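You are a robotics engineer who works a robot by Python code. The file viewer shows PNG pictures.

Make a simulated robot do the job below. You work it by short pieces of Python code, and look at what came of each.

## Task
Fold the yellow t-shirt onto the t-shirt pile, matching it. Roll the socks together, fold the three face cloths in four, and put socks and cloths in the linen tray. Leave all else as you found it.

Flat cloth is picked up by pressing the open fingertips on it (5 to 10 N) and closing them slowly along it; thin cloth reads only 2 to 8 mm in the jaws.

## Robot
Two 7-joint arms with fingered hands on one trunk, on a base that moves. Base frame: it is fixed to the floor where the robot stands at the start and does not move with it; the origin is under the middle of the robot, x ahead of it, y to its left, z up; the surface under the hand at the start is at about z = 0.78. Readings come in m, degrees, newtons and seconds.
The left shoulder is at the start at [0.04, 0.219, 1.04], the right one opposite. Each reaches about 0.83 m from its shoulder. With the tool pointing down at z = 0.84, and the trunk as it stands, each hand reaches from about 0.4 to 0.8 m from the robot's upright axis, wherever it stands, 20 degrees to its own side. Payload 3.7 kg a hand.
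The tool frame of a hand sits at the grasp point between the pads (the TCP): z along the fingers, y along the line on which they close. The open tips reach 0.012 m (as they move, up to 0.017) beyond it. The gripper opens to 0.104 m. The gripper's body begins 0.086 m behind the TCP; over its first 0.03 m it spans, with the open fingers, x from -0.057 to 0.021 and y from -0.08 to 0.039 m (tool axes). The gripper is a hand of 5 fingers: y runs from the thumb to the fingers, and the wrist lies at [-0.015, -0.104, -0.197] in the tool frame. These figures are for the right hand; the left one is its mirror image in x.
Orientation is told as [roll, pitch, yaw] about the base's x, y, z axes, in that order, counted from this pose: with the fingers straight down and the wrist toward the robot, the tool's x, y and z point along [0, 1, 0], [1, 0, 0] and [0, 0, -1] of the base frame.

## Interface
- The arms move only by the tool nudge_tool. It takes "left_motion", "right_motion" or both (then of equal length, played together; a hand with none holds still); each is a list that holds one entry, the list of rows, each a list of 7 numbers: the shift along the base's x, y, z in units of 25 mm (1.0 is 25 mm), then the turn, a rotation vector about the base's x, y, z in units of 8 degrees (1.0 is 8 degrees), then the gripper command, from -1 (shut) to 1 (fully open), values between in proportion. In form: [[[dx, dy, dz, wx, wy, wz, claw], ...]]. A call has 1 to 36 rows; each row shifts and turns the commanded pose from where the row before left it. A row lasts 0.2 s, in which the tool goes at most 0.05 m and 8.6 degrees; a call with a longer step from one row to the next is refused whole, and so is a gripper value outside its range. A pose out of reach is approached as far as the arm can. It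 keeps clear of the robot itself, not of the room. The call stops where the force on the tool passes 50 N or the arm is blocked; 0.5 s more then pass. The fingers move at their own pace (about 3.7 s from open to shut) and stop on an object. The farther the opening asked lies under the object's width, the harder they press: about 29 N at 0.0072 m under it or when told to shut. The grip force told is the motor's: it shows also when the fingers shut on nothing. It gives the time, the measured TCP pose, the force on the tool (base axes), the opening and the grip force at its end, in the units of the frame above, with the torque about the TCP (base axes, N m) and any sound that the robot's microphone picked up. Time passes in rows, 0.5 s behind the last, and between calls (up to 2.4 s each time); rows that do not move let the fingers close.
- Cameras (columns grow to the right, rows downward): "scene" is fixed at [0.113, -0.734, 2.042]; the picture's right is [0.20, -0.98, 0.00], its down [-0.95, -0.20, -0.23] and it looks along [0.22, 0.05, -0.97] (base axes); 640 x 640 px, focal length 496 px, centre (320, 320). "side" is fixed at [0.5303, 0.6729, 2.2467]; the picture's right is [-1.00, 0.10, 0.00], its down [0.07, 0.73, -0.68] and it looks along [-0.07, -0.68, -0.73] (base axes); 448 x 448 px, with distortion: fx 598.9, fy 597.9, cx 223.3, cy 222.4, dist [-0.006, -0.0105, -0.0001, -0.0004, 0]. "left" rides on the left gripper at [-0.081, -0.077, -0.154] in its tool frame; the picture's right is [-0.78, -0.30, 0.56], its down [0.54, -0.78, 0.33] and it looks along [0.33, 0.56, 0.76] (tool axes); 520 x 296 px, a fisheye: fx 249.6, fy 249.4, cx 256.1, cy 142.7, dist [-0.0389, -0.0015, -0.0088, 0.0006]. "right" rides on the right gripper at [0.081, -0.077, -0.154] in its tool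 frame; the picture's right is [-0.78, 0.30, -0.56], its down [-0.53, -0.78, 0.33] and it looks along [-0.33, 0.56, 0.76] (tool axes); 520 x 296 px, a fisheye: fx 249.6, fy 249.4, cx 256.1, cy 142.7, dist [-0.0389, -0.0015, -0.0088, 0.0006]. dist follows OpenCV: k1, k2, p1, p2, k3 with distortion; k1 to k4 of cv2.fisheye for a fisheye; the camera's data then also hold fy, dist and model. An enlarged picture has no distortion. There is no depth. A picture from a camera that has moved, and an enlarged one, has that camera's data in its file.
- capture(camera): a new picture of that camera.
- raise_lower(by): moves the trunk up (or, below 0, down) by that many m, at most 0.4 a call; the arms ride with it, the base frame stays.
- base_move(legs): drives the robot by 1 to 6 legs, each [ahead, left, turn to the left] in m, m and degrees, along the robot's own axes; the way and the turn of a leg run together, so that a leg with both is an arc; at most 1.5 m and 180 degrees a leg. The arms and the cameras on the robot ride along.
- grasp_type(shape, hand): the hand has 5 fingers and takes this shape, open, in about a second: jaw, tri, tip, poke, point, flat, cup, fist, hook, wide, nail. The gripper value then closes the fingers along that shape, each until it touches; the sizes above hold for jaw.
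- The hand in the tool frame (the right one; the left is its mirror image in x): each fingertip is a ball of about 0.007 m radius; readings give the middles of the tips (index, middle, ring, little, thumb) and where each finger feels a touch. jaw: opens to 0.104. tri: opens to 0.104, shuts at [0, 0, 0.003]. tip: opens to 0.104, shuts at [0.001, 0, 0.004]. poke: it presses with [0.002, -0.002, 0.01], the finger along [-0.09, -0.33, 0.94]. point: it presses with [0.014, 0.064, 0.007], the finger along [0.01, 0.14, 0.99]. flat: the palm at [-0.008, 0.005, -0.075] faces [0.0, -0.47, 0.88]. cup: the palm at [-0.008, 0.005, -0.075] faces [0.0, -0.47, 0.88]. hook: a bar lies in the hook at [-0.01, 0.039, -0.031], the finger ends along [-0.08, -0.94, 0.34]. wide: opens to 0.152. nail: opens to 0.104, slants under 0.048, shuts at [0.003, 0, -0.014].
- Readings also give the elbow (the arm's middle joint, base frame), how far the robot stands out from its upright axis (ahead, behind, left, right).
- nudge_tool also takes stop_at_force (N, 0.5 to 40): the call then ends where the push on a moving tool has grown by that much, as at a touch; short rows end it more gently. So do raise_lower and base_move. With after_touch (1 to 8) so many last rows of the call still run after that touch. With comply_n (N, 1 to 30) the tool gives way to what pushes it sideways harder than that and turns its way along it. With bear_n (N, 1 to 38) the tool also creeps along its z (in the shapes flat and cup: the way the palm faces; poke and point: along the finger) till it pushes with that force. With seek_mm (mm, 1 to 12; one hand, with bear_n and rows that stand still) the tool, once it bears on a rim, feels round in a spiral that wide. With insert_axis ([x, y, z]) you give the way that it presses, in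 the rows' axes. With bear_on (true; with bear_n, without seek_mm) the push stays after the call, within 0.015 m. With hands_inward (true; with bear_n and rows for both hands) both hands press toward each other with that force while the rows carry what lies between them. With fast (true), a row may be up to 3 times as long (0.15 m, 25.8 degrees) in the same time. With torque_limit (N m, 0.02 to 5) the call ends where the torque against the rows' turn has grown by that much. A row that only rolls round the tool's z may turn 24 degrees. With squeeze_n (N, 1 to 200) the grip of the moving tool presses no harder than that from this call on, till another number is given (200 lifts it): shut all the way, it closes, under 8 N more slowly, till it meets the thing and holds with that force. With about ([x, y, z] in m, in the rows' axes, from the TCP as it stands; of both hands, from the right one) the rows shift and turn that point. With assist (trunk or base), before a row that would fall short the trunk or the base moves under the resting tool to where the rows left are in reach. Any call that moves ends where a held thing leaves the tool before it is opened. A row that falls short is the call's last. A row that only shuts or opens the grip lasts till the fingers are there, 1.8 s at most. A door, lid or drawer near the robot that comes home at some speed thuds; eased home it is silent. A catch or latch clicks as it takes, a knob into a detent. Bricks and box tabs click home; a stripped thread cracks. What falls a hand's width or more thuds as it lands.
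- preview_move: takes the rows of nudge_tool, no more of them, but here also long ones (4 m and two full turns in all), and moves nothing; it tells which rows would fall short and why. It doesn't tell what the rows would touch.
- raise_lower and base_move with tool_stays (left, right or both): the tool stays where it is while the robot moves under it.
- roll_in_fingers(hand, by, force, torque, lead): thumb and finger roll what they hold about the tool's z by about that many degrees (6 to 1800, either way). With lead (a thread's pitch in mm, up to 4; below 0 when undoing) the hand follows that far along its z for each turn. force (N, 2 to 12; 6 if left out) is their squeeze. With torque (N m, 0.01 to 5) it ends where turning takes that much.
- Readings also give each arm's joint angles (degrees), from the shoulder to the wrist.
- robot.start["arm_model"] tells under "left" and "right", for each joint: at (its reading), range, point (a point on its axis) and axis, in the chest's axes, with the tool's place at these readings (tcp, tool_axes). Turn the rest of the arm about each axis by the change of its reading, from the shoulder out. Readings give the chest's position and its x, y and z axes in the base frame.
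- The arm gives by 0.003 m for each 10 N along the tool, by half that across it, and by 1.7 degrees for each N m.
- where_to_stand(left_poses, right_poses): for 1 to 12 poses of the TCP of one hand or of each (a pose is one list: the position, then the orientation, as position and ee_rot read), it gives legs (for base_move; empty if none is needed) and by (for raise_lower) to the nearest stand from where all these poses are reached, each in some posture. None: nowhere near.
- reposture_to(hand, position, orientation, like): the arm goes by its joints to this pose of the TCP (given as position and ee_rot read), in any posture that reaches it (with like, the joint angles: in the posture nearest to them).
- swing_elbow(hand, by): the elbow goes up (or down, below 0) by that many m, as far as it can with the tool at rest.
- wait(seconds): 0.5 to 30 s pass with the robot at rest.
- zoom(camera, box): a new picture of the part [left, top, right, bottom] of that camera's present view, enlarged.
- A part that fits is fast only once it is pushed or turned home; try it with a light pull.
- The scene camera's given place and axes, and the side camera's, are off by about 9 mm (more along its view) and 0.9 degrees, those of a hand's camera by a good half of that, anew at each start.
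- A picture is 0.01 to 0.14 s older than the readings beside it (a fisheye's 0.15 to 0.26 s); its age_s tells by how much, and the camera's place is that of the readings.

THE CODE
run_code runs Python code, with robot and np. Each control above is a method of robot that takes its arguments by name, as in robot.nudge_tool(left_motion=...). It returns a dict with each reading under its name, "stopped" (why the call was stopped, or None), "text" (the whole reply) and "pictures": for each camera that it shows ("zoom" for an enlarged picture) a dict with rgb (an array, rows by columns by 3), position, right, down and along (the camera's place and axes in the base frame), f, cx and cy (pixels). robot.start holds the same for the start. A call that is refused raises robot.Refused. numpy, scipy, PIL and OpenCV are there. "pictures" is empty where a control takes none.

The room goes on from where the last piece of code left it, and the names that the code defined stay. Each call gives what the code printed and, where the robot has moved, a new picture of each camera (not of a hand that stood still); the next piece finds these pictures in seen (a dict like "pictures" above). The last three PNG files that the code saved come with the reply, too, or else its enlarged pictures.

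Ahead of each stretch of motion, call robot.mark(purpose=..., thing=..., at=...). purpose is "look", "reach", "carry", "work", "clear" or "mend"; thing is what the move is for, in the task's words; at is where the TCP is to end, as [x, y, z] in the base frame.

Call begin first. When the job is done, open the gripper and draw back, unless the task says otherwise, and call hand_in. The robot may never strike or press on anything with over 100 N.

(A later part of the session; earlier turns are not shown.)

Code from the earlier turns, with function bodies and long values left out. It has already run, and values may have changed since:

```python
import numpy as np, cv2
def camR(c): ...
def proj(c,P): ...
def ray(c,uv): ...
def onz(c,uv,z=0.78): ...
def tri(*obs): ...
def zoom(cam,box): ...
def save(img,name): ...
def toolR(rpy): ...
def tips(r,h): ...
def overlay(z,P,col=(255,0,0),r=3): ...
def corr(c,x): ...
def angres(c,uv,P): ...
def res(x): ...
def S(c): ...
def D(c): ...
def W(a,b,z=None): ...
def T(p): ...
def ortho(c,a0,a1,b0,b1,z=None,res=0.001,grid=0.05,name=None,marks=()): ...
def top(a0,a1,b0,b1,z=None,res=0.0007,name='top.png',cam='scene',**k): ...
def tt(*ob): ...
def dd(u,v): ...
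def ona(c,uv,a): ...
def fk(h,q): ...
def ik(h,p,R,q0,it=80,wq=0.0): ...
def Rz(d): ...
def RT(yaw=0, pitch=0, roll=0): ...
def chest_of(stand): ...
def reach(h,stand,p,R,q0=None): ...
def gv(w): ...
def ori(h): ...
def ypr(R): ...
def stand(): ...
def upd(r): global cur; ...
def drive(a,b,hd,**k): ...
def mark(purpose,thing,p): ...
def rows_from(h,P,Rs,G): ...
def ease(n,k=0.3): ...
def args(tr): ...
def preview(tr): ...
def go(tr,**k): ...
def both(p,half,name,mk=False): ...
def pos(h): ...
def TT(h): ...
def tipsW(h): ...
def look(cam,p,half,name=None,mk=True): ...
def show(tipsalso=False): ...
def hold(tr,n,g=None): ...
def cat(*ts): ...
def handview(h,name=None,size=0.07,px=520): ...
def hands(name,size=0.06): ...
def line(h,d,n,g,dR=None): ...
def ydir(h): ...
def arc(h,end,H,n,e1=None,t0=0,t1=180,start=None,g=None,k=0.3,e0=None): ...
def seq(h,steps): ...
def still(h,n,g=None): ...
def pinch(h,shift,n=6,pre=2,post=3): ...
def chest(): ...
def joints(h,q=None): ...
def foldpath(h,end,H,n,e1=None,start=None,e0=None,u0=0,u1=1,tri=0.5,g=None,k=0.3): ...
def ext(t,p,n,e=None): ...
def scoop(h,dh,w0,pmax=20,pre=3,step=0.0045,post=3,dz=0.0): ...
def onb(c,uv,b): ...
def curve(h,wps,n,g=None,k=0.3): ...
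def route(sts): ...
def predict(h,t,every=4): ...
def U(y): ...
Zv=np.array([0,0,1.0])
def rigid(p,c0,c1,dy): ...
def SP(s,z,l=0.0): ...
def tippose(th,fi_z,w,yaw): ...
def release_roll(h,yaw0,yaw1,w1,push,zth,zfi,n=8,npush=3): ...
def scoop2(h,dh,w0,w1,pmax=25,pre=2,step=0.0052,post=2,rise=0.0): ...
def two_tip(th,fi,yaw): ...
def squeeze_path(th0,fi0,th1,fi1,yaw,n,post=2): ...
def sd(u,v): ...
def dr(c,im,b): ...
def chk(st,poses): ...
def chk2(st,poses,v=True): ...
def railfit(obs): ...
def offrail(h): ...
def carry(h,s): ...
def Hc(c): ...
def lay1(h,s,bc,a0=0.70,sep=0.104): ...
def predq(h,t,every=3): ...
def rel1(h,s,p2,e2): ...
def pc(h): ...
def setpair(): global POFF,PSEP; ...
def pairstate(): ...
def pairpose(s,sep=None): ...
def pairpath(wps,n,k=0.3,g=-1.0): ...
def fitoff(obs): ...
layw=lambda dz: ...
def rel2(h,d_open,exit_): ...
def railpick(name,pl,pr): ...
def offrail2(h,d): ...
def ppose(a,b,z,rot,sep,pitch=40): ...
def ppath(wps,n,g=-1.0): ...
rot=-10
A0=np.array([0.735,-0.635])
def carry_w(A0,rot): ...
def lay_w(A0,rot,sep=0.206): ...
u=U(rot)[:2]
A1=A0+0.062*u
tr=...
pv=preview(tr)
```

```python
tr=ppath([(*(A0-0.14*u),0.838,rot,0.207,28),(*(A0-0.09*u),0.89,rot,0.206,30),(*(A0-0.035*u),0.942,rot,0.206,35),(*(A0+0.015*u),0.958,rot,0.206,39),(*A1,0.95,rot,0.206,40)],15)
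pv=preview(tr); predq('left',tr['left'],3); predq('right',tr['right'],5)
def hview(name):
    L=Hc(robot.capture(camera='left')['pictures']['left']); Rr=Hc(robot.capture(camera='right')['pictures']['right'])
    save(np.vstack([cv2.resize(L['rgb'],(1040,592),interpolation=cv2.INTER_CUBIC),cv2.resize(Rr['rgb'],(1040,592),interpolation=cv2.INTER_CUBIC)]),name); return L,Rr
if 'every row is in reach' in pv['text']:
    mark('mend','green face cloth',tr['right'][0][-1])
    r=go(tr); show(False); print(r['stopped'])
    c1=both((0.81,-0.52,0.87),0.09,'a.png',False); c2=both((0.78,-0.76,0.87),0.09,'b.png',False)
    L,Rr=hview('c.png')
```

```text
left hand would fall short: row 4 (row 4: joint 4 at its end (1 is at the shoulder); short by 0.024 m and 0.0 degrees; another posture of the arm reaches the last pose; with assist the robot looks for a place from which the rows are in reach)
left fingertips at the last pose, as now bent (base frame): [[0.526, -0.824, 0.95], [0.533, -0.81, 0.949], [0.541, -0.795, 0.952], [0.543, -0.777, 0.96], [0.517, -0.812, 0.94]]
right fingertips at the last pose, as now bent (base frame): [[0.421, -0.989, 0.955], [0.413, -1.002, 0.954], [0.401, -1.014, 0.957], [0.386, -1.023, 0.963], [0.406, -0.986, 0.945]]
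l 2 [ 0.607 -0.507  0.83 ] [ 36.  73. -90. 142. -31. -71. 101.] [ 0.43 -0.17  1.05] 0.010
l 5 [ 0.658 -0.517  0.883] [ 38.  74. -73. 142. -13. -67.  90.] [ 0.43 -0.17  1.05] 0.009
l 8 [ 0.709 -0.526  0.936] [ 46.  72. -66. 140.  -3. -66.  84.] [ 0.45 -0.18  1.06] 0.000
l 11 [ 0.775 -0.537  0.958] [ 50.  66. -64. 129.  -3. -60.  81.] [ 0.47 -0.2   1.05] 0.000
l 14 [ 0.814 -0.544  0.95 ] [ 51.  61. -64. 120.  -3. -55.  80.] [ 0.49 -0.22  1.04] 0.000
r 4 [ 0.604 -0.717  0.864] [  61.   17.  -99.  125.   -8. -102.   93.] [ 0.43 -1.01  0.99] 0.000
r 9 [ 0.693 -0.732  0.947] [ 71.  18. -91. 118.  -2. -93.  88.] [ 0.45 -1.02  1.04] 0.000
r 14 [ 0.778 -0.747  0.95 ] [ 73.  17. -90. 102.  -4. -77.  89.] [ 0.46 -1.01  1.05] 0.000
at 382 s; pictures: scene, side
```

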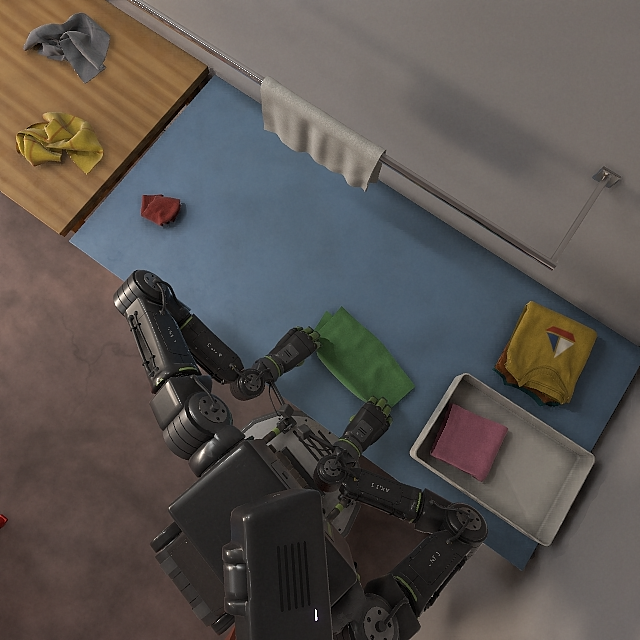

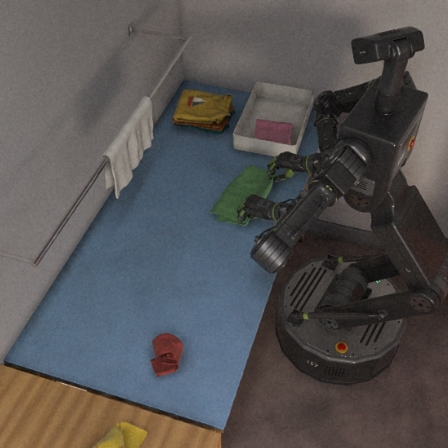

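```python
tr=ppath([(*(A0-0.148*u),0.822,rot,0.207,38),(*(A0-0.09*u),0.878,rot,0.206,42),(*(A0-0.035*u),0.936,rot,0.206,42),(*(A0+0.015*u),0.958,rot,0.206,40),(*A1,0.95,rot,0.206,40)],15)
pv=preview(tr); predq('left',tr['left'],3); predq('right',tr['right'],3)
if 'every row is in reach' in pv['text']:
    mark('mend','green face cloth',tr['right'][0][-1])
    r=go(tr); show(False); print(r['stopped'])
    c1=both((0.81,-0.52,0.87),0.09,'a.png',False); c2=both((0.78,-0.76,0.87),0.09,'b.png',False)
    L,Rr=hview('c.png')
```

```text
every row is in reach
left fingertips at the last pose, as now bent (base frame): [[0.526, -0.824, 0.95], [0.534, -0.81, 0.949], [0.541, -0.795, 0.952], [0.544, -0.777, 0.96], [0.517, -0.813, 0.94]]
right fingertips at the last pose, as now bent (base frame): [[0.421, -0.989, 0.954], [0.413, -1.002, 0.954], [0.401, -1.014, 0.957], [0.386, -1.023, 0.963], [0.406, -0.986, 0.945]]
l 2 [ 0.6   -0.506  0.817] [ 34.  71. -98. 139. -49. -77. 108.] [ 0.43 -0.18  1.03] 0.000
l 5 [ 0.653 -0.516  0.866] [ 41.  72. -92. 139. -42. -73. 105.] [ 0.44 -0.18  1.05] 0.000
l 8 [ 0.706 -0.525  0.926] [ 53.  73. -85. 139. -23. -67.  97.] [ 0.45 -0.18  1.07] 0.000
l 11 [ 0.773 -0.537  0.958] [ 63.  68. -80. 129.  -6. -60.  89.] [ 0.48 -0.2   1.07] 0.000
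l 14 [ 0.814 -0.544  0.95 ] [ 64.  63. -80. 120.  -5. -56.  88.] [ 0.5  -0.21  1.07] 0.000
r 2 [ 0.563 -0.71   0.816] [  55.   14. -113.  123.  -27. -107.  100.] [ 0.42 -0.99  0.95] 0.000
r 5 [ 0.616 -0.719  0.865] [  61.   16. -108.  122.  -24. -103.   99.] [ 0.44 -1.    0.98] 0.000
r 8 [ 0.67  -0.728  0.926] [ 69.  17. -99. 121. -13. -97.  94.] [ 0.45 -1.01  1.03] 0.000
r 11 [ 0.737 -0.74   0.958] [ 75.  18. -93. 111.  -3. -86.  91.] [ 0.46 -1.02  1.06] 0.000
r 14 [ 0.778 -0.747  0.95 ] [ 75.  17. -92. 102.  -3. -78.  91.] [ 0.46 -1.01  1.06] 0.000
left p [ 0.8144 -0.5447  0.9489] ypr [-14.   40.1  -0.1] F [ 2.2  1.2 -0.2] w 0.0 gf 13.8 el [ 0.49 -0.21  1.07] q [ 64  64 -80 120  -5 -55  88]
right p [ 0.7786 -0.7477  0.9498] ypr [-6.  40.2  0.2] F [2.6 0.  0.5] w 0.0042 gf 13.7 el [ 0.45 -1.01  1.03] q [ 70  16 -86 102  -6 -78  85]
stand [  0.1922  -0.6489 -13.7      1.1371] t 385.7
None
at 387 s; pictures: scene, right, left, side, a.png, b.png, c.png
```

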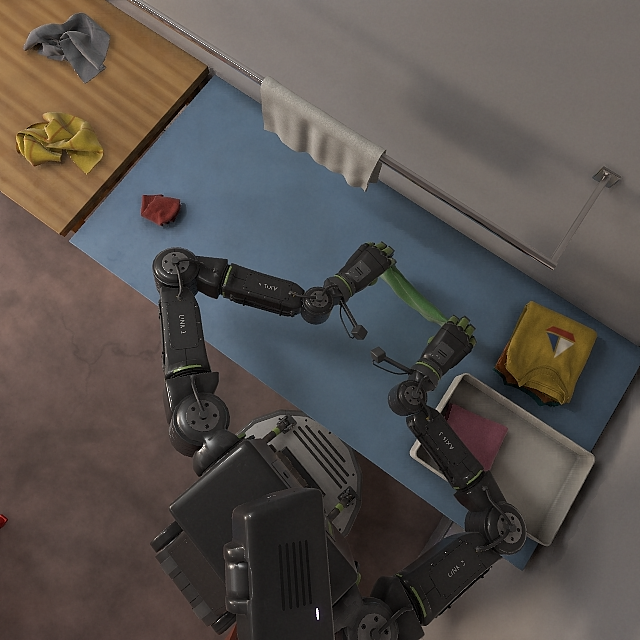

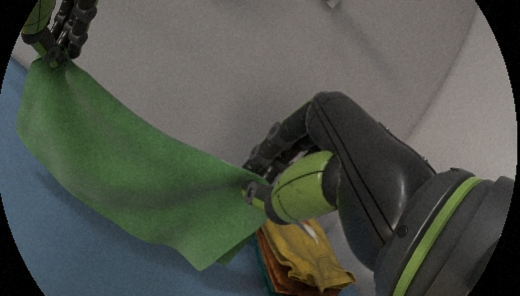

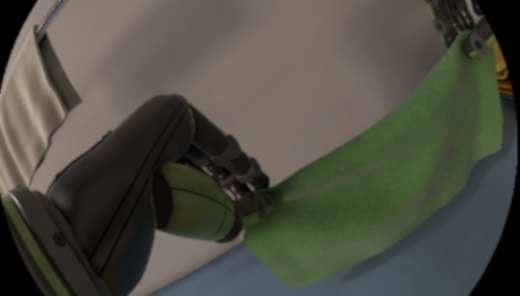

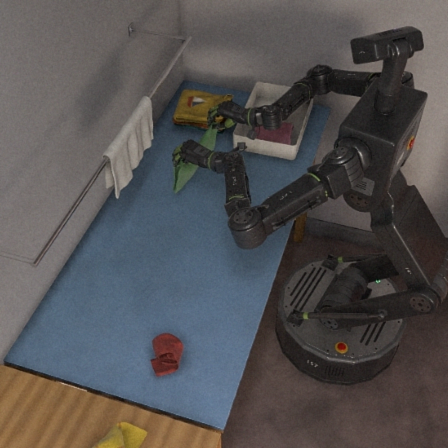

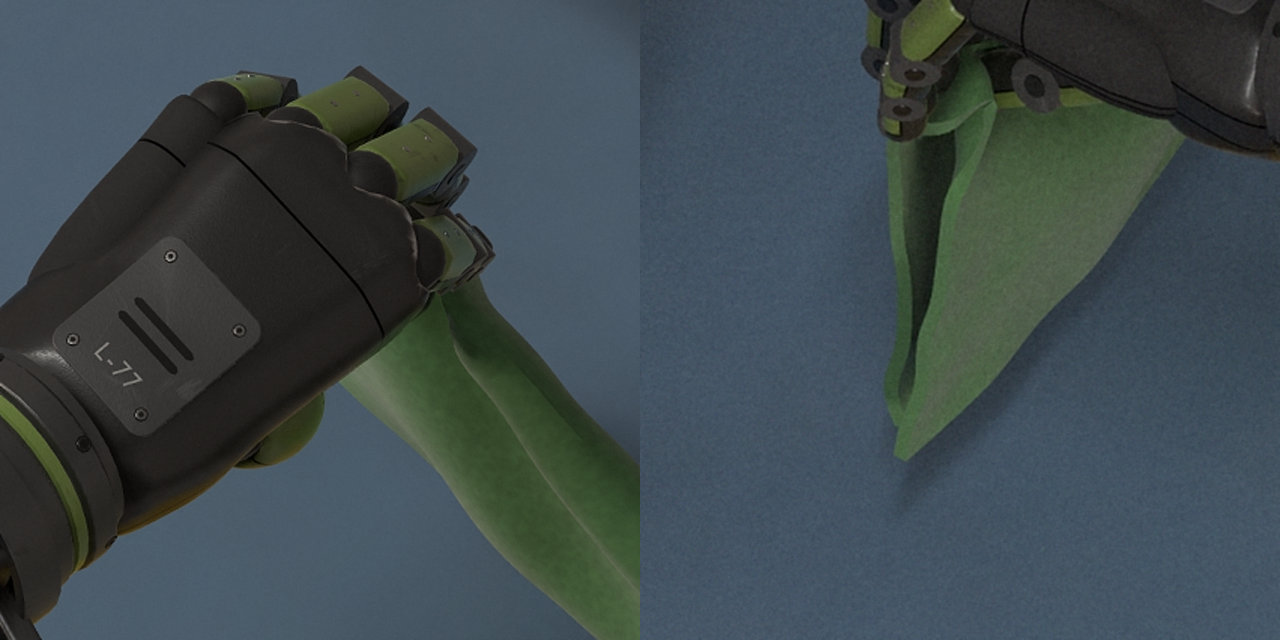

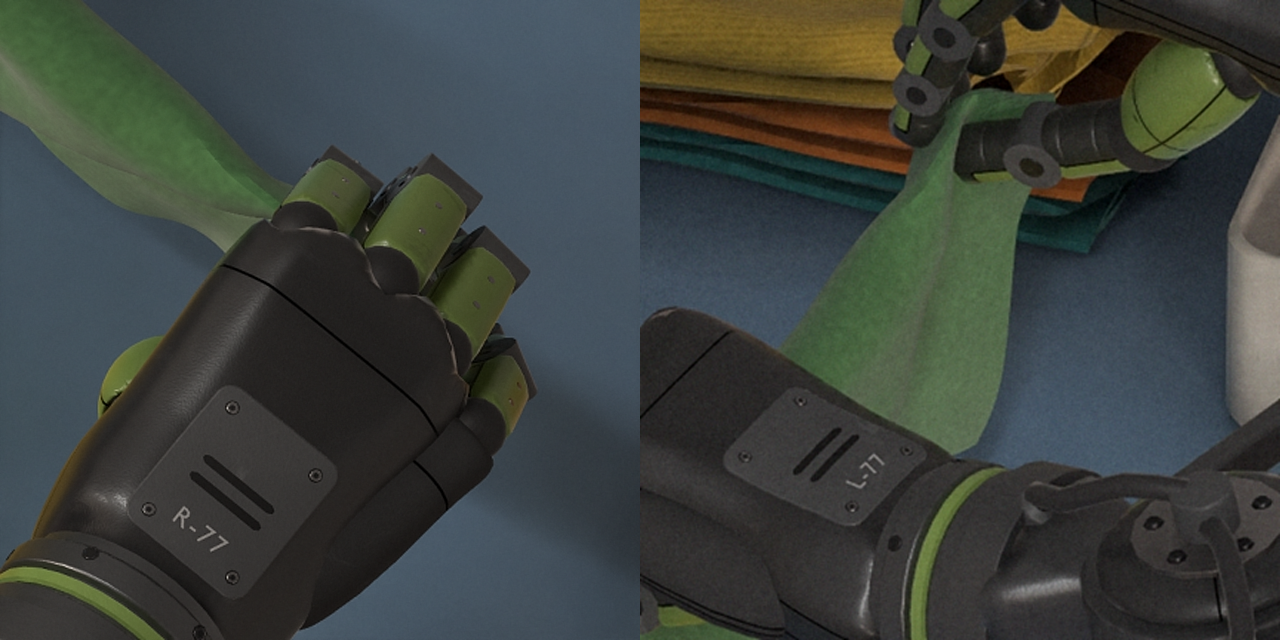

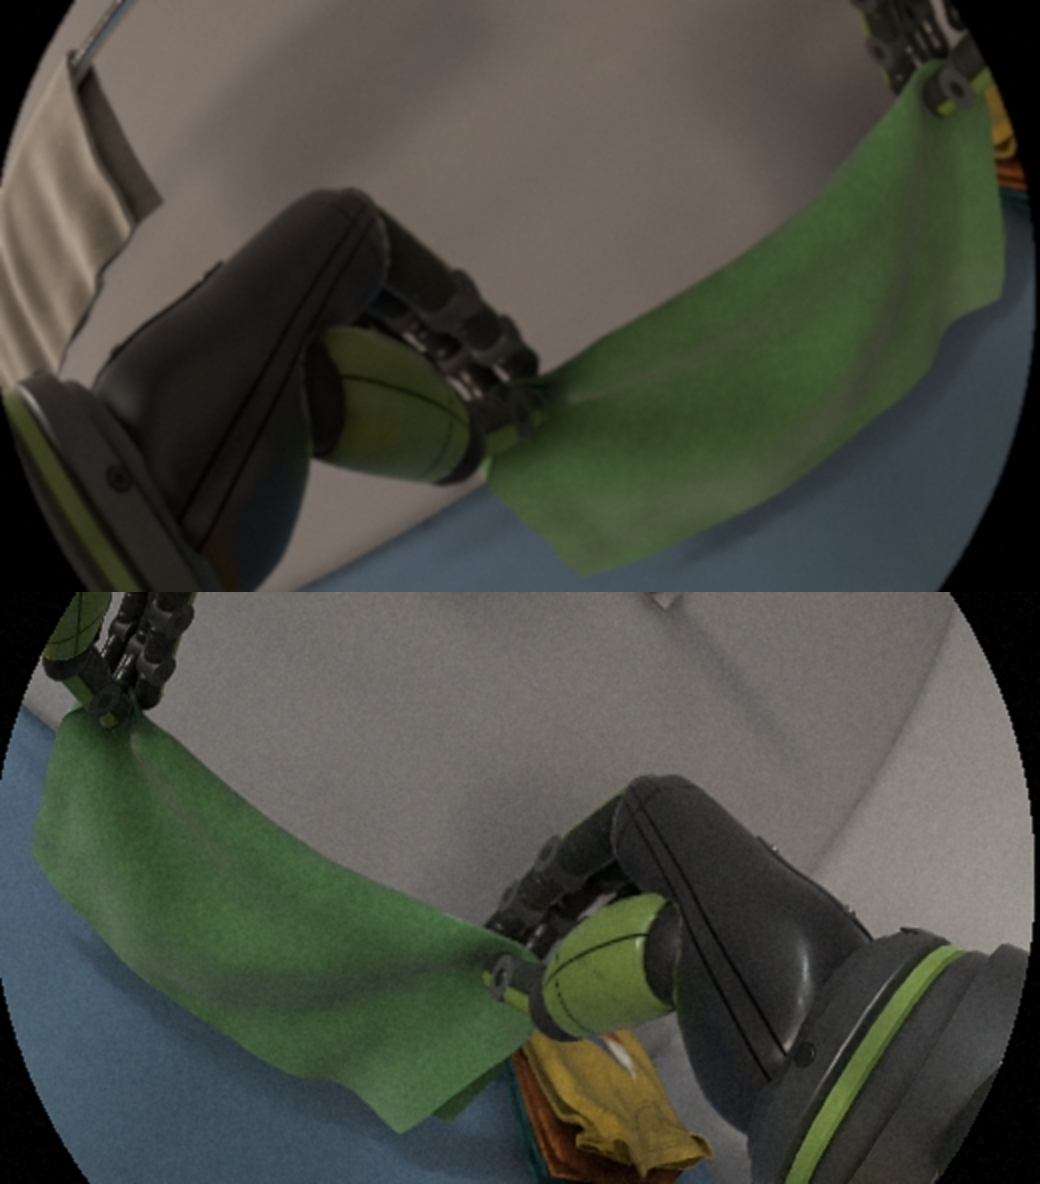

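```python
print('FL',tt((c1[1],sd(903,460)),(L,(292,287))))
print('FR',tt((c2[1],sd(977,445)),(Rr,(201,270))))
def onplane(c,uv,p0,n):
    d=ray(c,uv); n=W(*n); t=((W(*p0)-c['position'])@n)/(d@n); return T(c['position']+t*d)
for off in (-0.01,0,0.01,0.02): print(off,onplane(L,(400,237),np.r_[A1+off*u,0.85],U(rot)),onplane(Rr,(100,215),np.r_[A1+off*u,0.85],U(rot)))
```

```text
FL (array([ 0.8229, -0.4991,  0.8299]), [0.0017, 0.0017])
FR (array([ 0.7804, -0.766 ,  0.8279]), [0.0056, 0.0056])
-0.01 [ 0.7911 -0.6163  0.8306] [ 0.7846 -0.6531  0.8476]
0 [ 0.8009 -0.6184  0.8184] [ 0.7947 -0.6533  0.8365]
0.01 [ 0.8107 -0.6204  0.8062] [ 0.8049 -0.6535  0.8255]
0.02 [ 0.8205 -0.6225  0.794 ] [ 0.815  -0.6536  0.8144]
at 387 s; pictures: none, as the robot has not moved
```

```python
def lay_s(A,rot,sep=0.206,dzz=0.0):
    u=U(rot)[:2]
    return [(*(A-d*u),z+dzz*k,rot,sep,p) for d,z,p,k in[(0.007,0.927,40,1),(0.032,0.912,40,1),(0.062,0.897,40,1),(0.097,0.872,40,.8),(0.136,0.840,40,.5),(0.172,0.815,39,.2),(0.194,0.802,37,0)]]
tr=ppath(lay_s(A1,rot),19)
pv=preview(tr); predq('right',tr['right'],4)
if 'every row is in reach' in pv['text']:
    mark('work','green face cloth',tr['right'][0][-1])
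    r=go(tr); show(False); print(r['stopped'])
    c1=both((0.66,-0.62,0.79),0.17,'a.png',False); top(0.52,0.80,-0.80,-0.44,z=0.79,res=0.0004,name='b.png')
```

```text
every row is in reach
left fingertips at the last pose, as now bent (base frame): [[0.364, -0.717, 0.802], [0.372, -0.703, 0.801], [0.379, -0.688, 0.806], [0.382, -0.67, 0.813], [0.356, -0.705, 0.794]]
right fingertips at the last pose, as now bent (base frame): [[0.259, -0.881, 0.806], [0.25, -0.895, 0.805], [0.239, -0.907, 0.809], [0.224, -0.916, 0.816], [0.244, -0.879, 0.797]]
r 3 [ 0.763 -0.744  0.92 ] [ 66.  17. -88. 103. -10. -78.  88.] [ 0.45 -1.01  1.01] 0.000
r 7 [ 0.705 -0.734  0.889] [ 61.  18. -93. 112. -17. -86.  90.] [ 0.43 -1.01  0.99] 0.000
r 11 [ 0.655 -0.725  0.848] [ 55.  18. -99. 115. -26. -92.  93.] [ 0.41 -1.01  0.96] 0.000
r 15 [ 0.605 -0.717  0.813] [  49.   18. -104.  117.  -32.  -97.   95.] [ 0.4  -1.    0.93] 0.000
r 18 [ 0.587 -0.714  0.802] [  47.   17. -105.  118.  -32.  -98.   95.] [ 0.39 -1.    0.92] 0.000
left p [ 0.6223 -0.5107  0.8022] ypr [-14.   37.1  -0. ] F [2.2 1.3 0.2] w 0.0 gf 14.1 el [ 0.42 -0.18  1.03] q [ 32  69 -94 134 -48 -73 109]
right p [ 0.5863 -0.7139  0.8028] ypr [-6.  37.1 -0. ] F [ 2.9 -0.2  0.8] w 0.0042 gf 14.0 el [ 0.38 -1.    0.93] q [  48   17 -106  118  -32  -99   95]
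stand [  0.1922  -0.6489 -13.7      1.1376] t 391.6
None
at 392 s; pictures: scene, right, left, side, a.png, b.png
```

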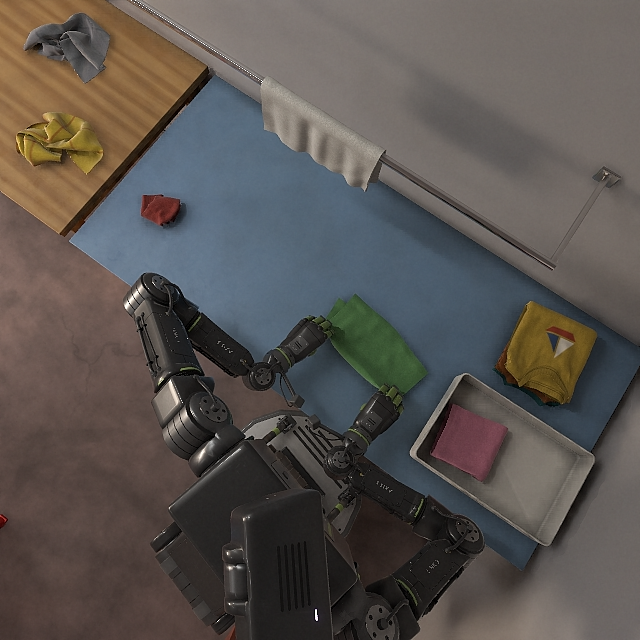

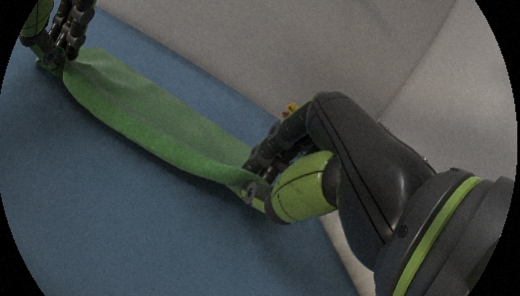

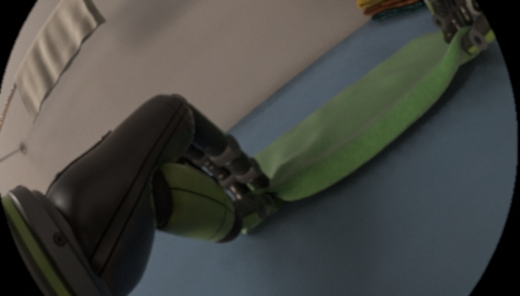

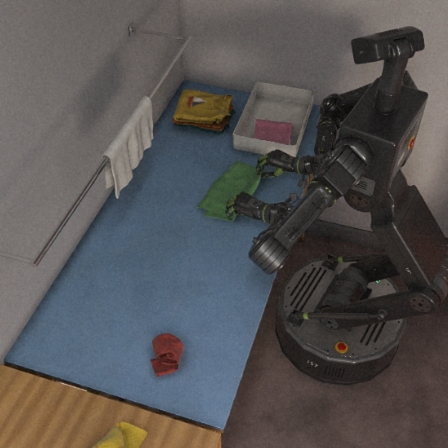

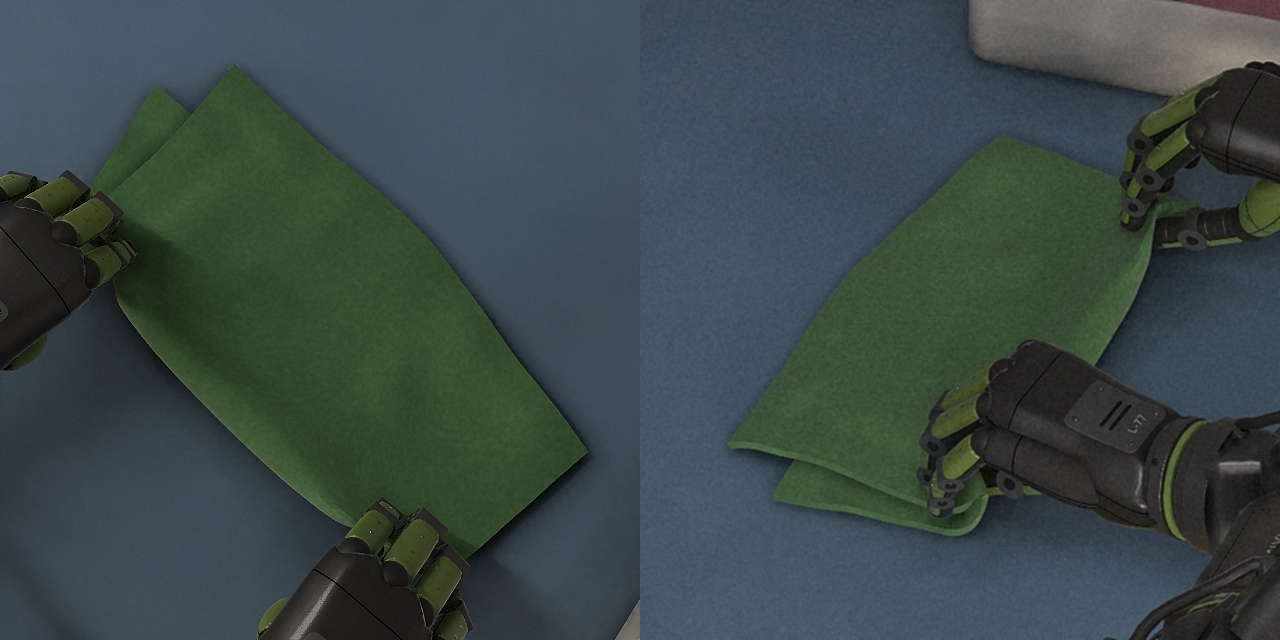

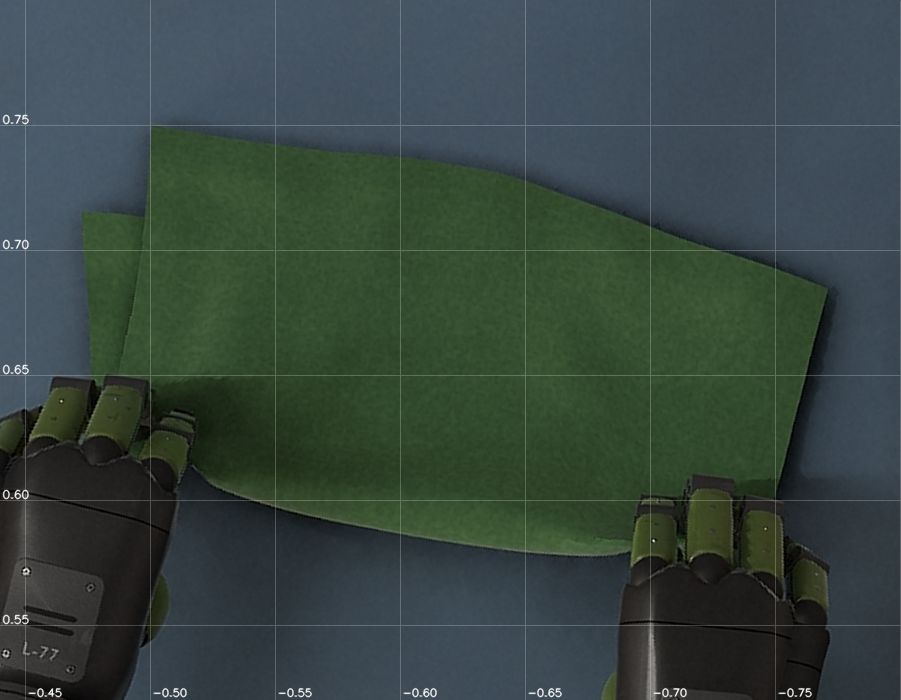

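```python
def rel1b(h,s,rot,p2,e2,n2=4):
    p=pos(h); R=ori(h); e=ypr(R); uu=U(rot)
    d=np.array([[0,0.001],[0,0.003],[-0.002,0.005],[-0.008,0.006],[-0.016,0.008],[-0.023,0.013],[-0.022,0.026]])
    t=(p+np.outer(d[:,0],uu)+np.outer(d[:,1],Zv),[R]*len(d),[gv(0.04)]*len(d))
    return ext(t,p2,n2,e2)
pl=pos('left')+0.025*U(rot)+[0,0.0,0.065]; pr=pos('right')+0.025*U(rot)+[0,0,0.065]
tl=rel1b('left',1,rot,pl,(-16,16)); tr=rel1b('right',-1,rot,pr,(-2,16))
pv=preview({'left':tl,'right':tr}); predq('left',tl,2)
if 'every row is in reach' in pv['text']:
    mark('clear','green face cloth',tr[0][-1])
    r=go({'left':tl,'right':tr},squeeze_n=200); show(False); print(r['stopped'])
    c1=both((0.66,-0.62,0.79),0.17,'a.png',False); z=top(0.52,0.80,-0.80,-0.44,z=0.79,res=0.0004,name='b.png'); L,Rr=hview('c.png')
```

```text
left hand would fall short: row 9, 10 (row 9: joint 4 at its end (1 is at the shoulder); short by 0.012 m and 4.0 degrees; another posture of the arm reaches the last pose; with assist the robot looks for a place from which the rows are in reach)
left fingertips at the last pose, as now bent (base frame): [[0.384, -0.731, 0.865], [0.392, -0.716, 0.865], [0.401, -0.703, 0.87], [0.407, -0.688, 0.88], [0.375, -0.717, 0.862]]
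right fingertips at the last pose, as now bent (base frame): [[0.28, -0.895, 0.867], [0.272, -0.909, 0.867], [0.263, -0.922, 0.871], [0.252, -0.933, 0.881], [0.263, -0.892, 0.864]]
l 1 [ 0.622 -0.511  0.805] [ 32.  69. -94. 135. -47. -74. 108.] [ 0.43 -0.18  1.02] 0.000
l 3 [ 0.614 -0.509  0.808] [ 32.  70. -94. 136. -48. -74. 108.] [ 0.43 -0.18  1.03] 0.000
l 5 [ 0.6   -0.507  0.815] [ 30.  71. -95. 139. -50. -76. 108.] [ 0.42 -0.18  1.03] 0.000
l 7 [ 0.612 -0.509  0.838] [ 35.  74. -90. 142. -36. -71. 102.] [ 0.42 -0.17  1.05] 0.006
l 9 [ 0.635 -0.513  0.857] [ 41.  75. -76. 142.  -4. -65.  87.] [ 0.43 -0.17  1.06] 0.010
l 10 [ 0.647 -0.515  0.867] [ 47.  74. -73. 142.  11. -67.  80.] [ 0.44 -0.17  1.07] 0.001
at 392 s; pictures: scene, side
```

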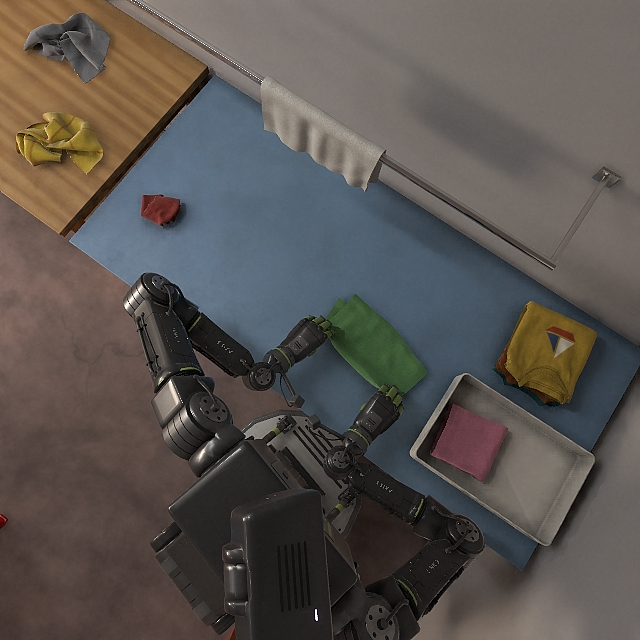

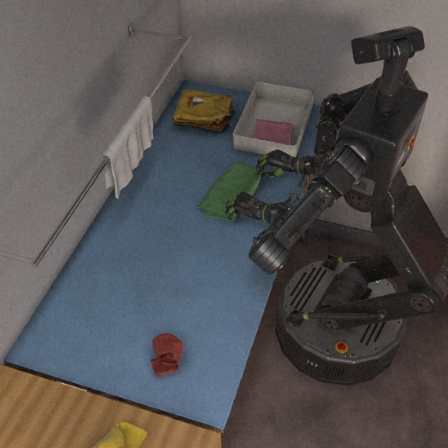

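```python
def stack_top(a0,a1,b0,b1,z,res,cam='scene',n=1):
    ims=[]
    for i in range(n):
        zz=top(a0,a1,b0,b1,z=z,res=res,name='t.png',cam=cam); ims.append(ortho(zz,a0,a1,b0,b1,z,res,grid=0).astype(float))
    return np.mean(ims,0)
def enh(im,a1,b1,res,name):
    g=cv2.GaussianBlur(im[...,1].astype(np.float32),(0,0),4); m=(im[...,1]>im[...,2]*1.15)
    lo,hi=np.percentile(g[m],[12,99.5]); o=np.clip((g-lo)/(hi-lo),0,1)*255; o=np.dstack([o]*3).astype(np.uint8); o[~m]=(40,60,120)
    for a in np.arange(0.5,a1,0.05): y=int((a1-a)/res); cv2.line(o,(0,y),(12,y),(255,255,0),1); cv2.putText(o,'%.2f'%a,(14,y+4),0,0.4,(255,255,0),1)
    for b in np.arange(-0.8,b1,0.05): x=int((b1-b)/res); cv2.line(o,(x,0),(x,12),(255,255,0),1); cv2.putText(o,'%.2f'%b,(x-16,24),0,0.4,(255,255,0),1)
    save(o,name)
im=stack_top(0.55,0.78,-0.80,-0.44,0.79,0.0004,'scene',2); im2=stack_top(0.55,0.78,-0.80,-0.44,0.79,0.0004,'side',2)
enh(im,0.78,-0.44,0.0004,'a.png'); enh(im2,0.78,-0.44,0.0004,'b.png')
zz,i1=look('scene',(0.66,-0.76,0.79),0.06,mk=False); zz,i2=look('side',(0.68,-0.50,0.79),0.08,mk=False); save(np.hstack([i1,i2]),'c.png')
```

```text
at 392 s; pictures: a.png, b.png, c.png
```

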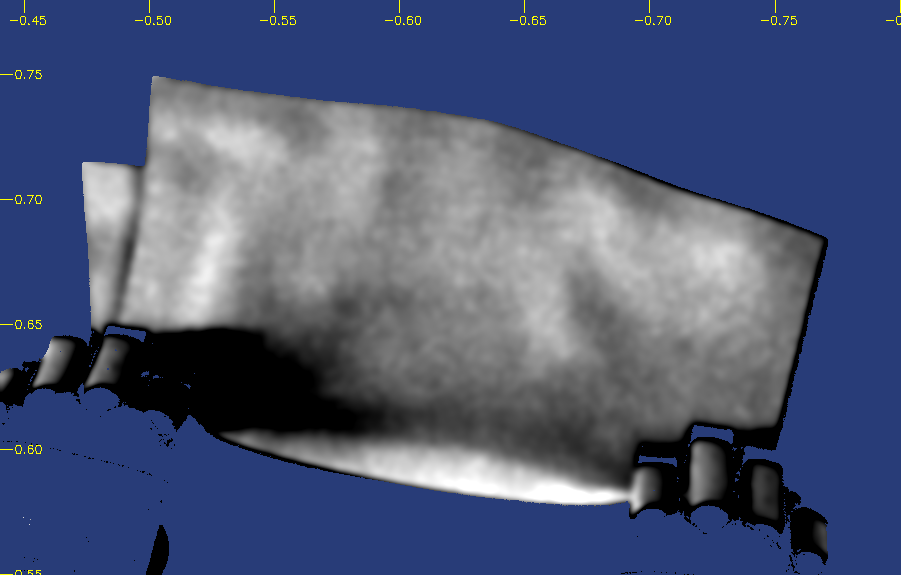

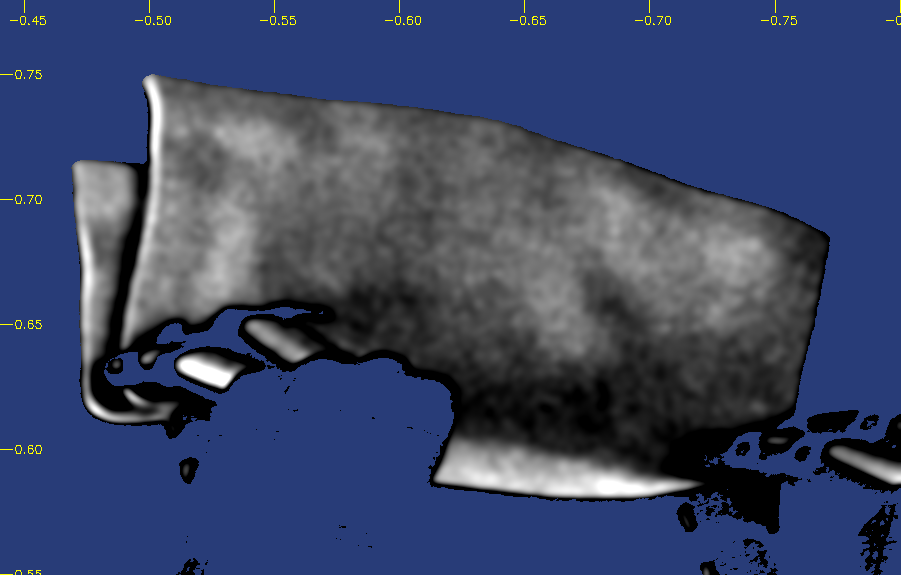

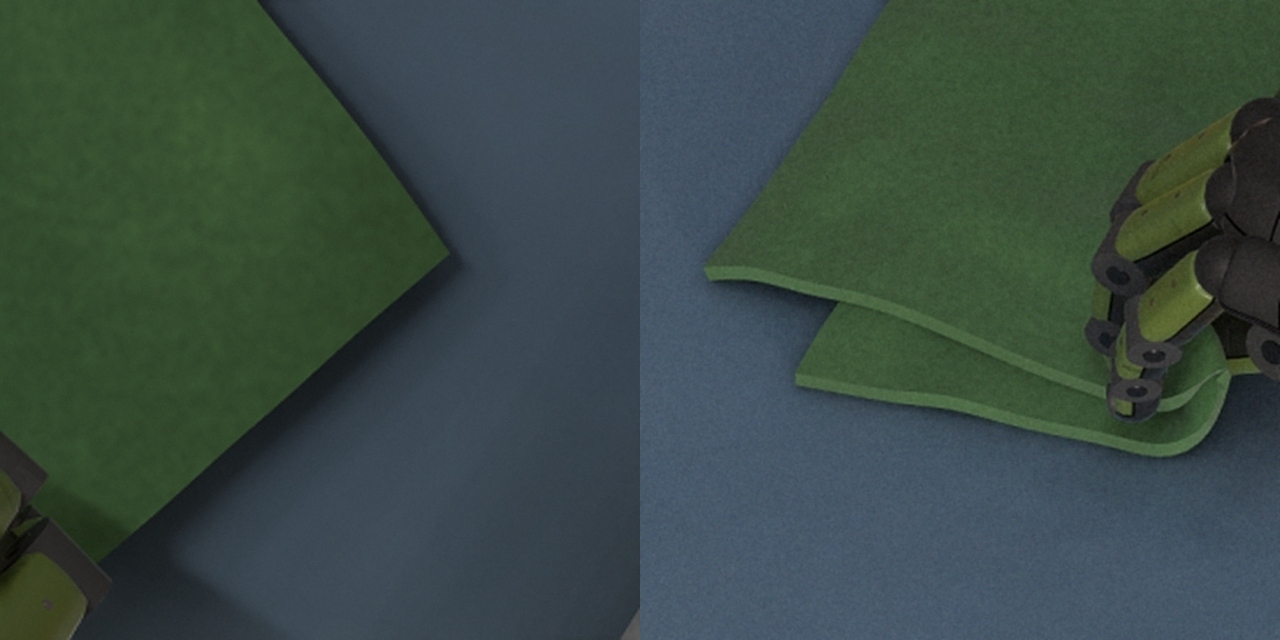

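```python
def rel1c(h,rot,wps,n,g):
    p=pos(h); R=ori(h); uu=U(rot)
    d=np.array([[0,0.001],[0,0.003],[-0.002,0.005],[-0.008,0.006],[-0.016,0.008],[-0.022,0.012],[-0.019,0.022]])
    t=(p+np.outer(d[:,0],uu)+np.outer(d[:,1],Zv),[R]*len(d),[gv(0.036)]*len(d))
    for (q,e),k in zip(wps,n): t=ext(t,q,k,e)
    G=list(t[2]); G[9:]=[g]*(len(G)-9); return t[0],t[1],G
PL=np.array([0.721,-0.523,0.812]); PR=np.array([0.667,-0.745,0.812])
tl=rel1c('left',rot,[((0.628,-0.512,0.842),(-14,40)),((0.685,-0.519,0.852),(-12,24)),((0.715,-0.522,0.835),(-10,1)),(PL,(-9,-6))],[2,3,3,3],gv(0.028))
tr=rel1c('right',rot,[((0.59,-0.716,0.845),(-7,30)),((0.635,-0.733,0.855),(-11,12)),((0.662,-0.743,0.835),(-16,-3)),(PR,(-17,-6))],[2,3,3,3],gv(0.028))
pv=preview({'left':tl,'right':tr}); predq('left',tl,2); predq('right',tr,3)
if 'every row is in reach' in pv['text']:
    mark('mend','green face cloth',PR)
    r=go({'left':tl,'right':tr},squeeze_n=200); show(False); print(r['stopped'])
    c1=both((0.71,-0.52,0.80),0.08,'a.png',True); c2=both((0.66,-0.745,0.80),0.08,'b.png',True); hands('c.png')
```

```text
every row is in reach
left fingertips at the last pose, as now bent (base frame): [[0.449, -0.766, 0.807], [0.455, -0.751, 0.808], [0.464, -0.738, 0.813], [0.472, -0.724, 0.824], [0.438, -0.754, 0.81]]
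right fingertips at the last pose, as now bent (base frame): [[0.32, -0.944, 0.807], [0.308, -0.955, 0.807], [0.298, -0.967, 0.812], [0.287, -0.977, 0.824], [0.304, -0.937, 0.811]]
l 1 [ 0.622 -0.511  0.805] [ 32.  69. -94. 135. -47. -74. 108.] [ 0.43 -0.18  1.02] 0.000
l 3 [ 0.614 -0.509  0.808] [ 32.  70. -94. 136. -48. -74. 108.] [ 0.43 -0.18  1.03] 0.000
l 5 [ 0.601 -0.507  0.814] [ 30.  71. -95. 138. -50. -76. 108.] [ 0.42 -0.18  1.03] 0.000
l 7 [ 0.616 -0.51   0.833] [ 33.  72. -93. 140. -48. -75. 106.] [ 0.43 -0.17  1.03] 0.000
l 9 [ 0.647 -0.514  0.845] [ 40.  72. -89. 139. -33. -71. 101.] [ 0.44 -0.18  1.04] 0.000
l 11 [ 0.685 -0.519  0.852] [ 51.  70. -83. 136.  -5. -67.  90.] [ 0.46 -0.19  1.06] 0.000
l 13 [ 0.705 -0.521  0.841] [ 60.  65. -81. 127.  24. -67.  77.] [ 0.49 -0.21  1.06] 0.000
l 15 [ 0.717 -0.522  0.827] [ 64.  61. -81. 118.  39. -69.  69.] [ 0.51 -0.22  1.06] 0.000
l 17 [ 0.721 -0.523  0.812] [ 64.  58. -81. 113.  44. -69.  66.] [ 0.52 -0.23  1.06] 0.000
r 2 [ 0.584 -0.714  0.808] [  48.   17. -105.  119.  -32.  -99.   95.] [ 0.39 -1.    0.93] 0.000
r 5 [ 0.565 -0.71   0.815] [  47.   17. -107.  122.  -34. -103.   94.] [ 0.39 -1.    0.92] 0.000
r 8 [ 0.59  -0.716  0.845] [  51.   17.  -97.  125.  -18. -102.   88.] [ 0.4  -1.    0.94] 0.000
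r 11 [ 0.635 -0.733  0.855] [  56.   16.  -80.  116.   10. -100.   80.] [ 0.42 -1.    0.97] 0.000
r 14 [ 0.662 -0.743  0.835] [ 57.  13. -72. 102.  26. -98.  75.] [ 0.44 -0.99  0.97] 0.000
r 17 [ 0.667 -0.745  0.812] [ 56.  12. -71.  97.  27. -95.  74.] [ 0.43 -0.98  0.97] 0.000
left p [ 0.7213 -0.5226  0.8114] ypr [-9.1 -6.2 -0. ] F [ 1.2  0.8 -0.9] w 0.0268 gf 0.1 el [ 0.51 -0.23  1.07] q [ 66  59 -83 113  45 -68  67]
right p [ 0.6668 -0.7446  0.8109] ypr [-17.2  -6.1  -0.3] F [ 3.3 -0.2  1.5] w 0.0279 gf 0.1 el [ 0.42 -0.97  0.95] q [ 52  10 -67  97  23 -98  71]
stand [  0.1922  -0.6489 -13.7      1.1372] t 396.3
None
at 396 s; pictures: scene, right, left, side, a.png, b.png, c.png
```

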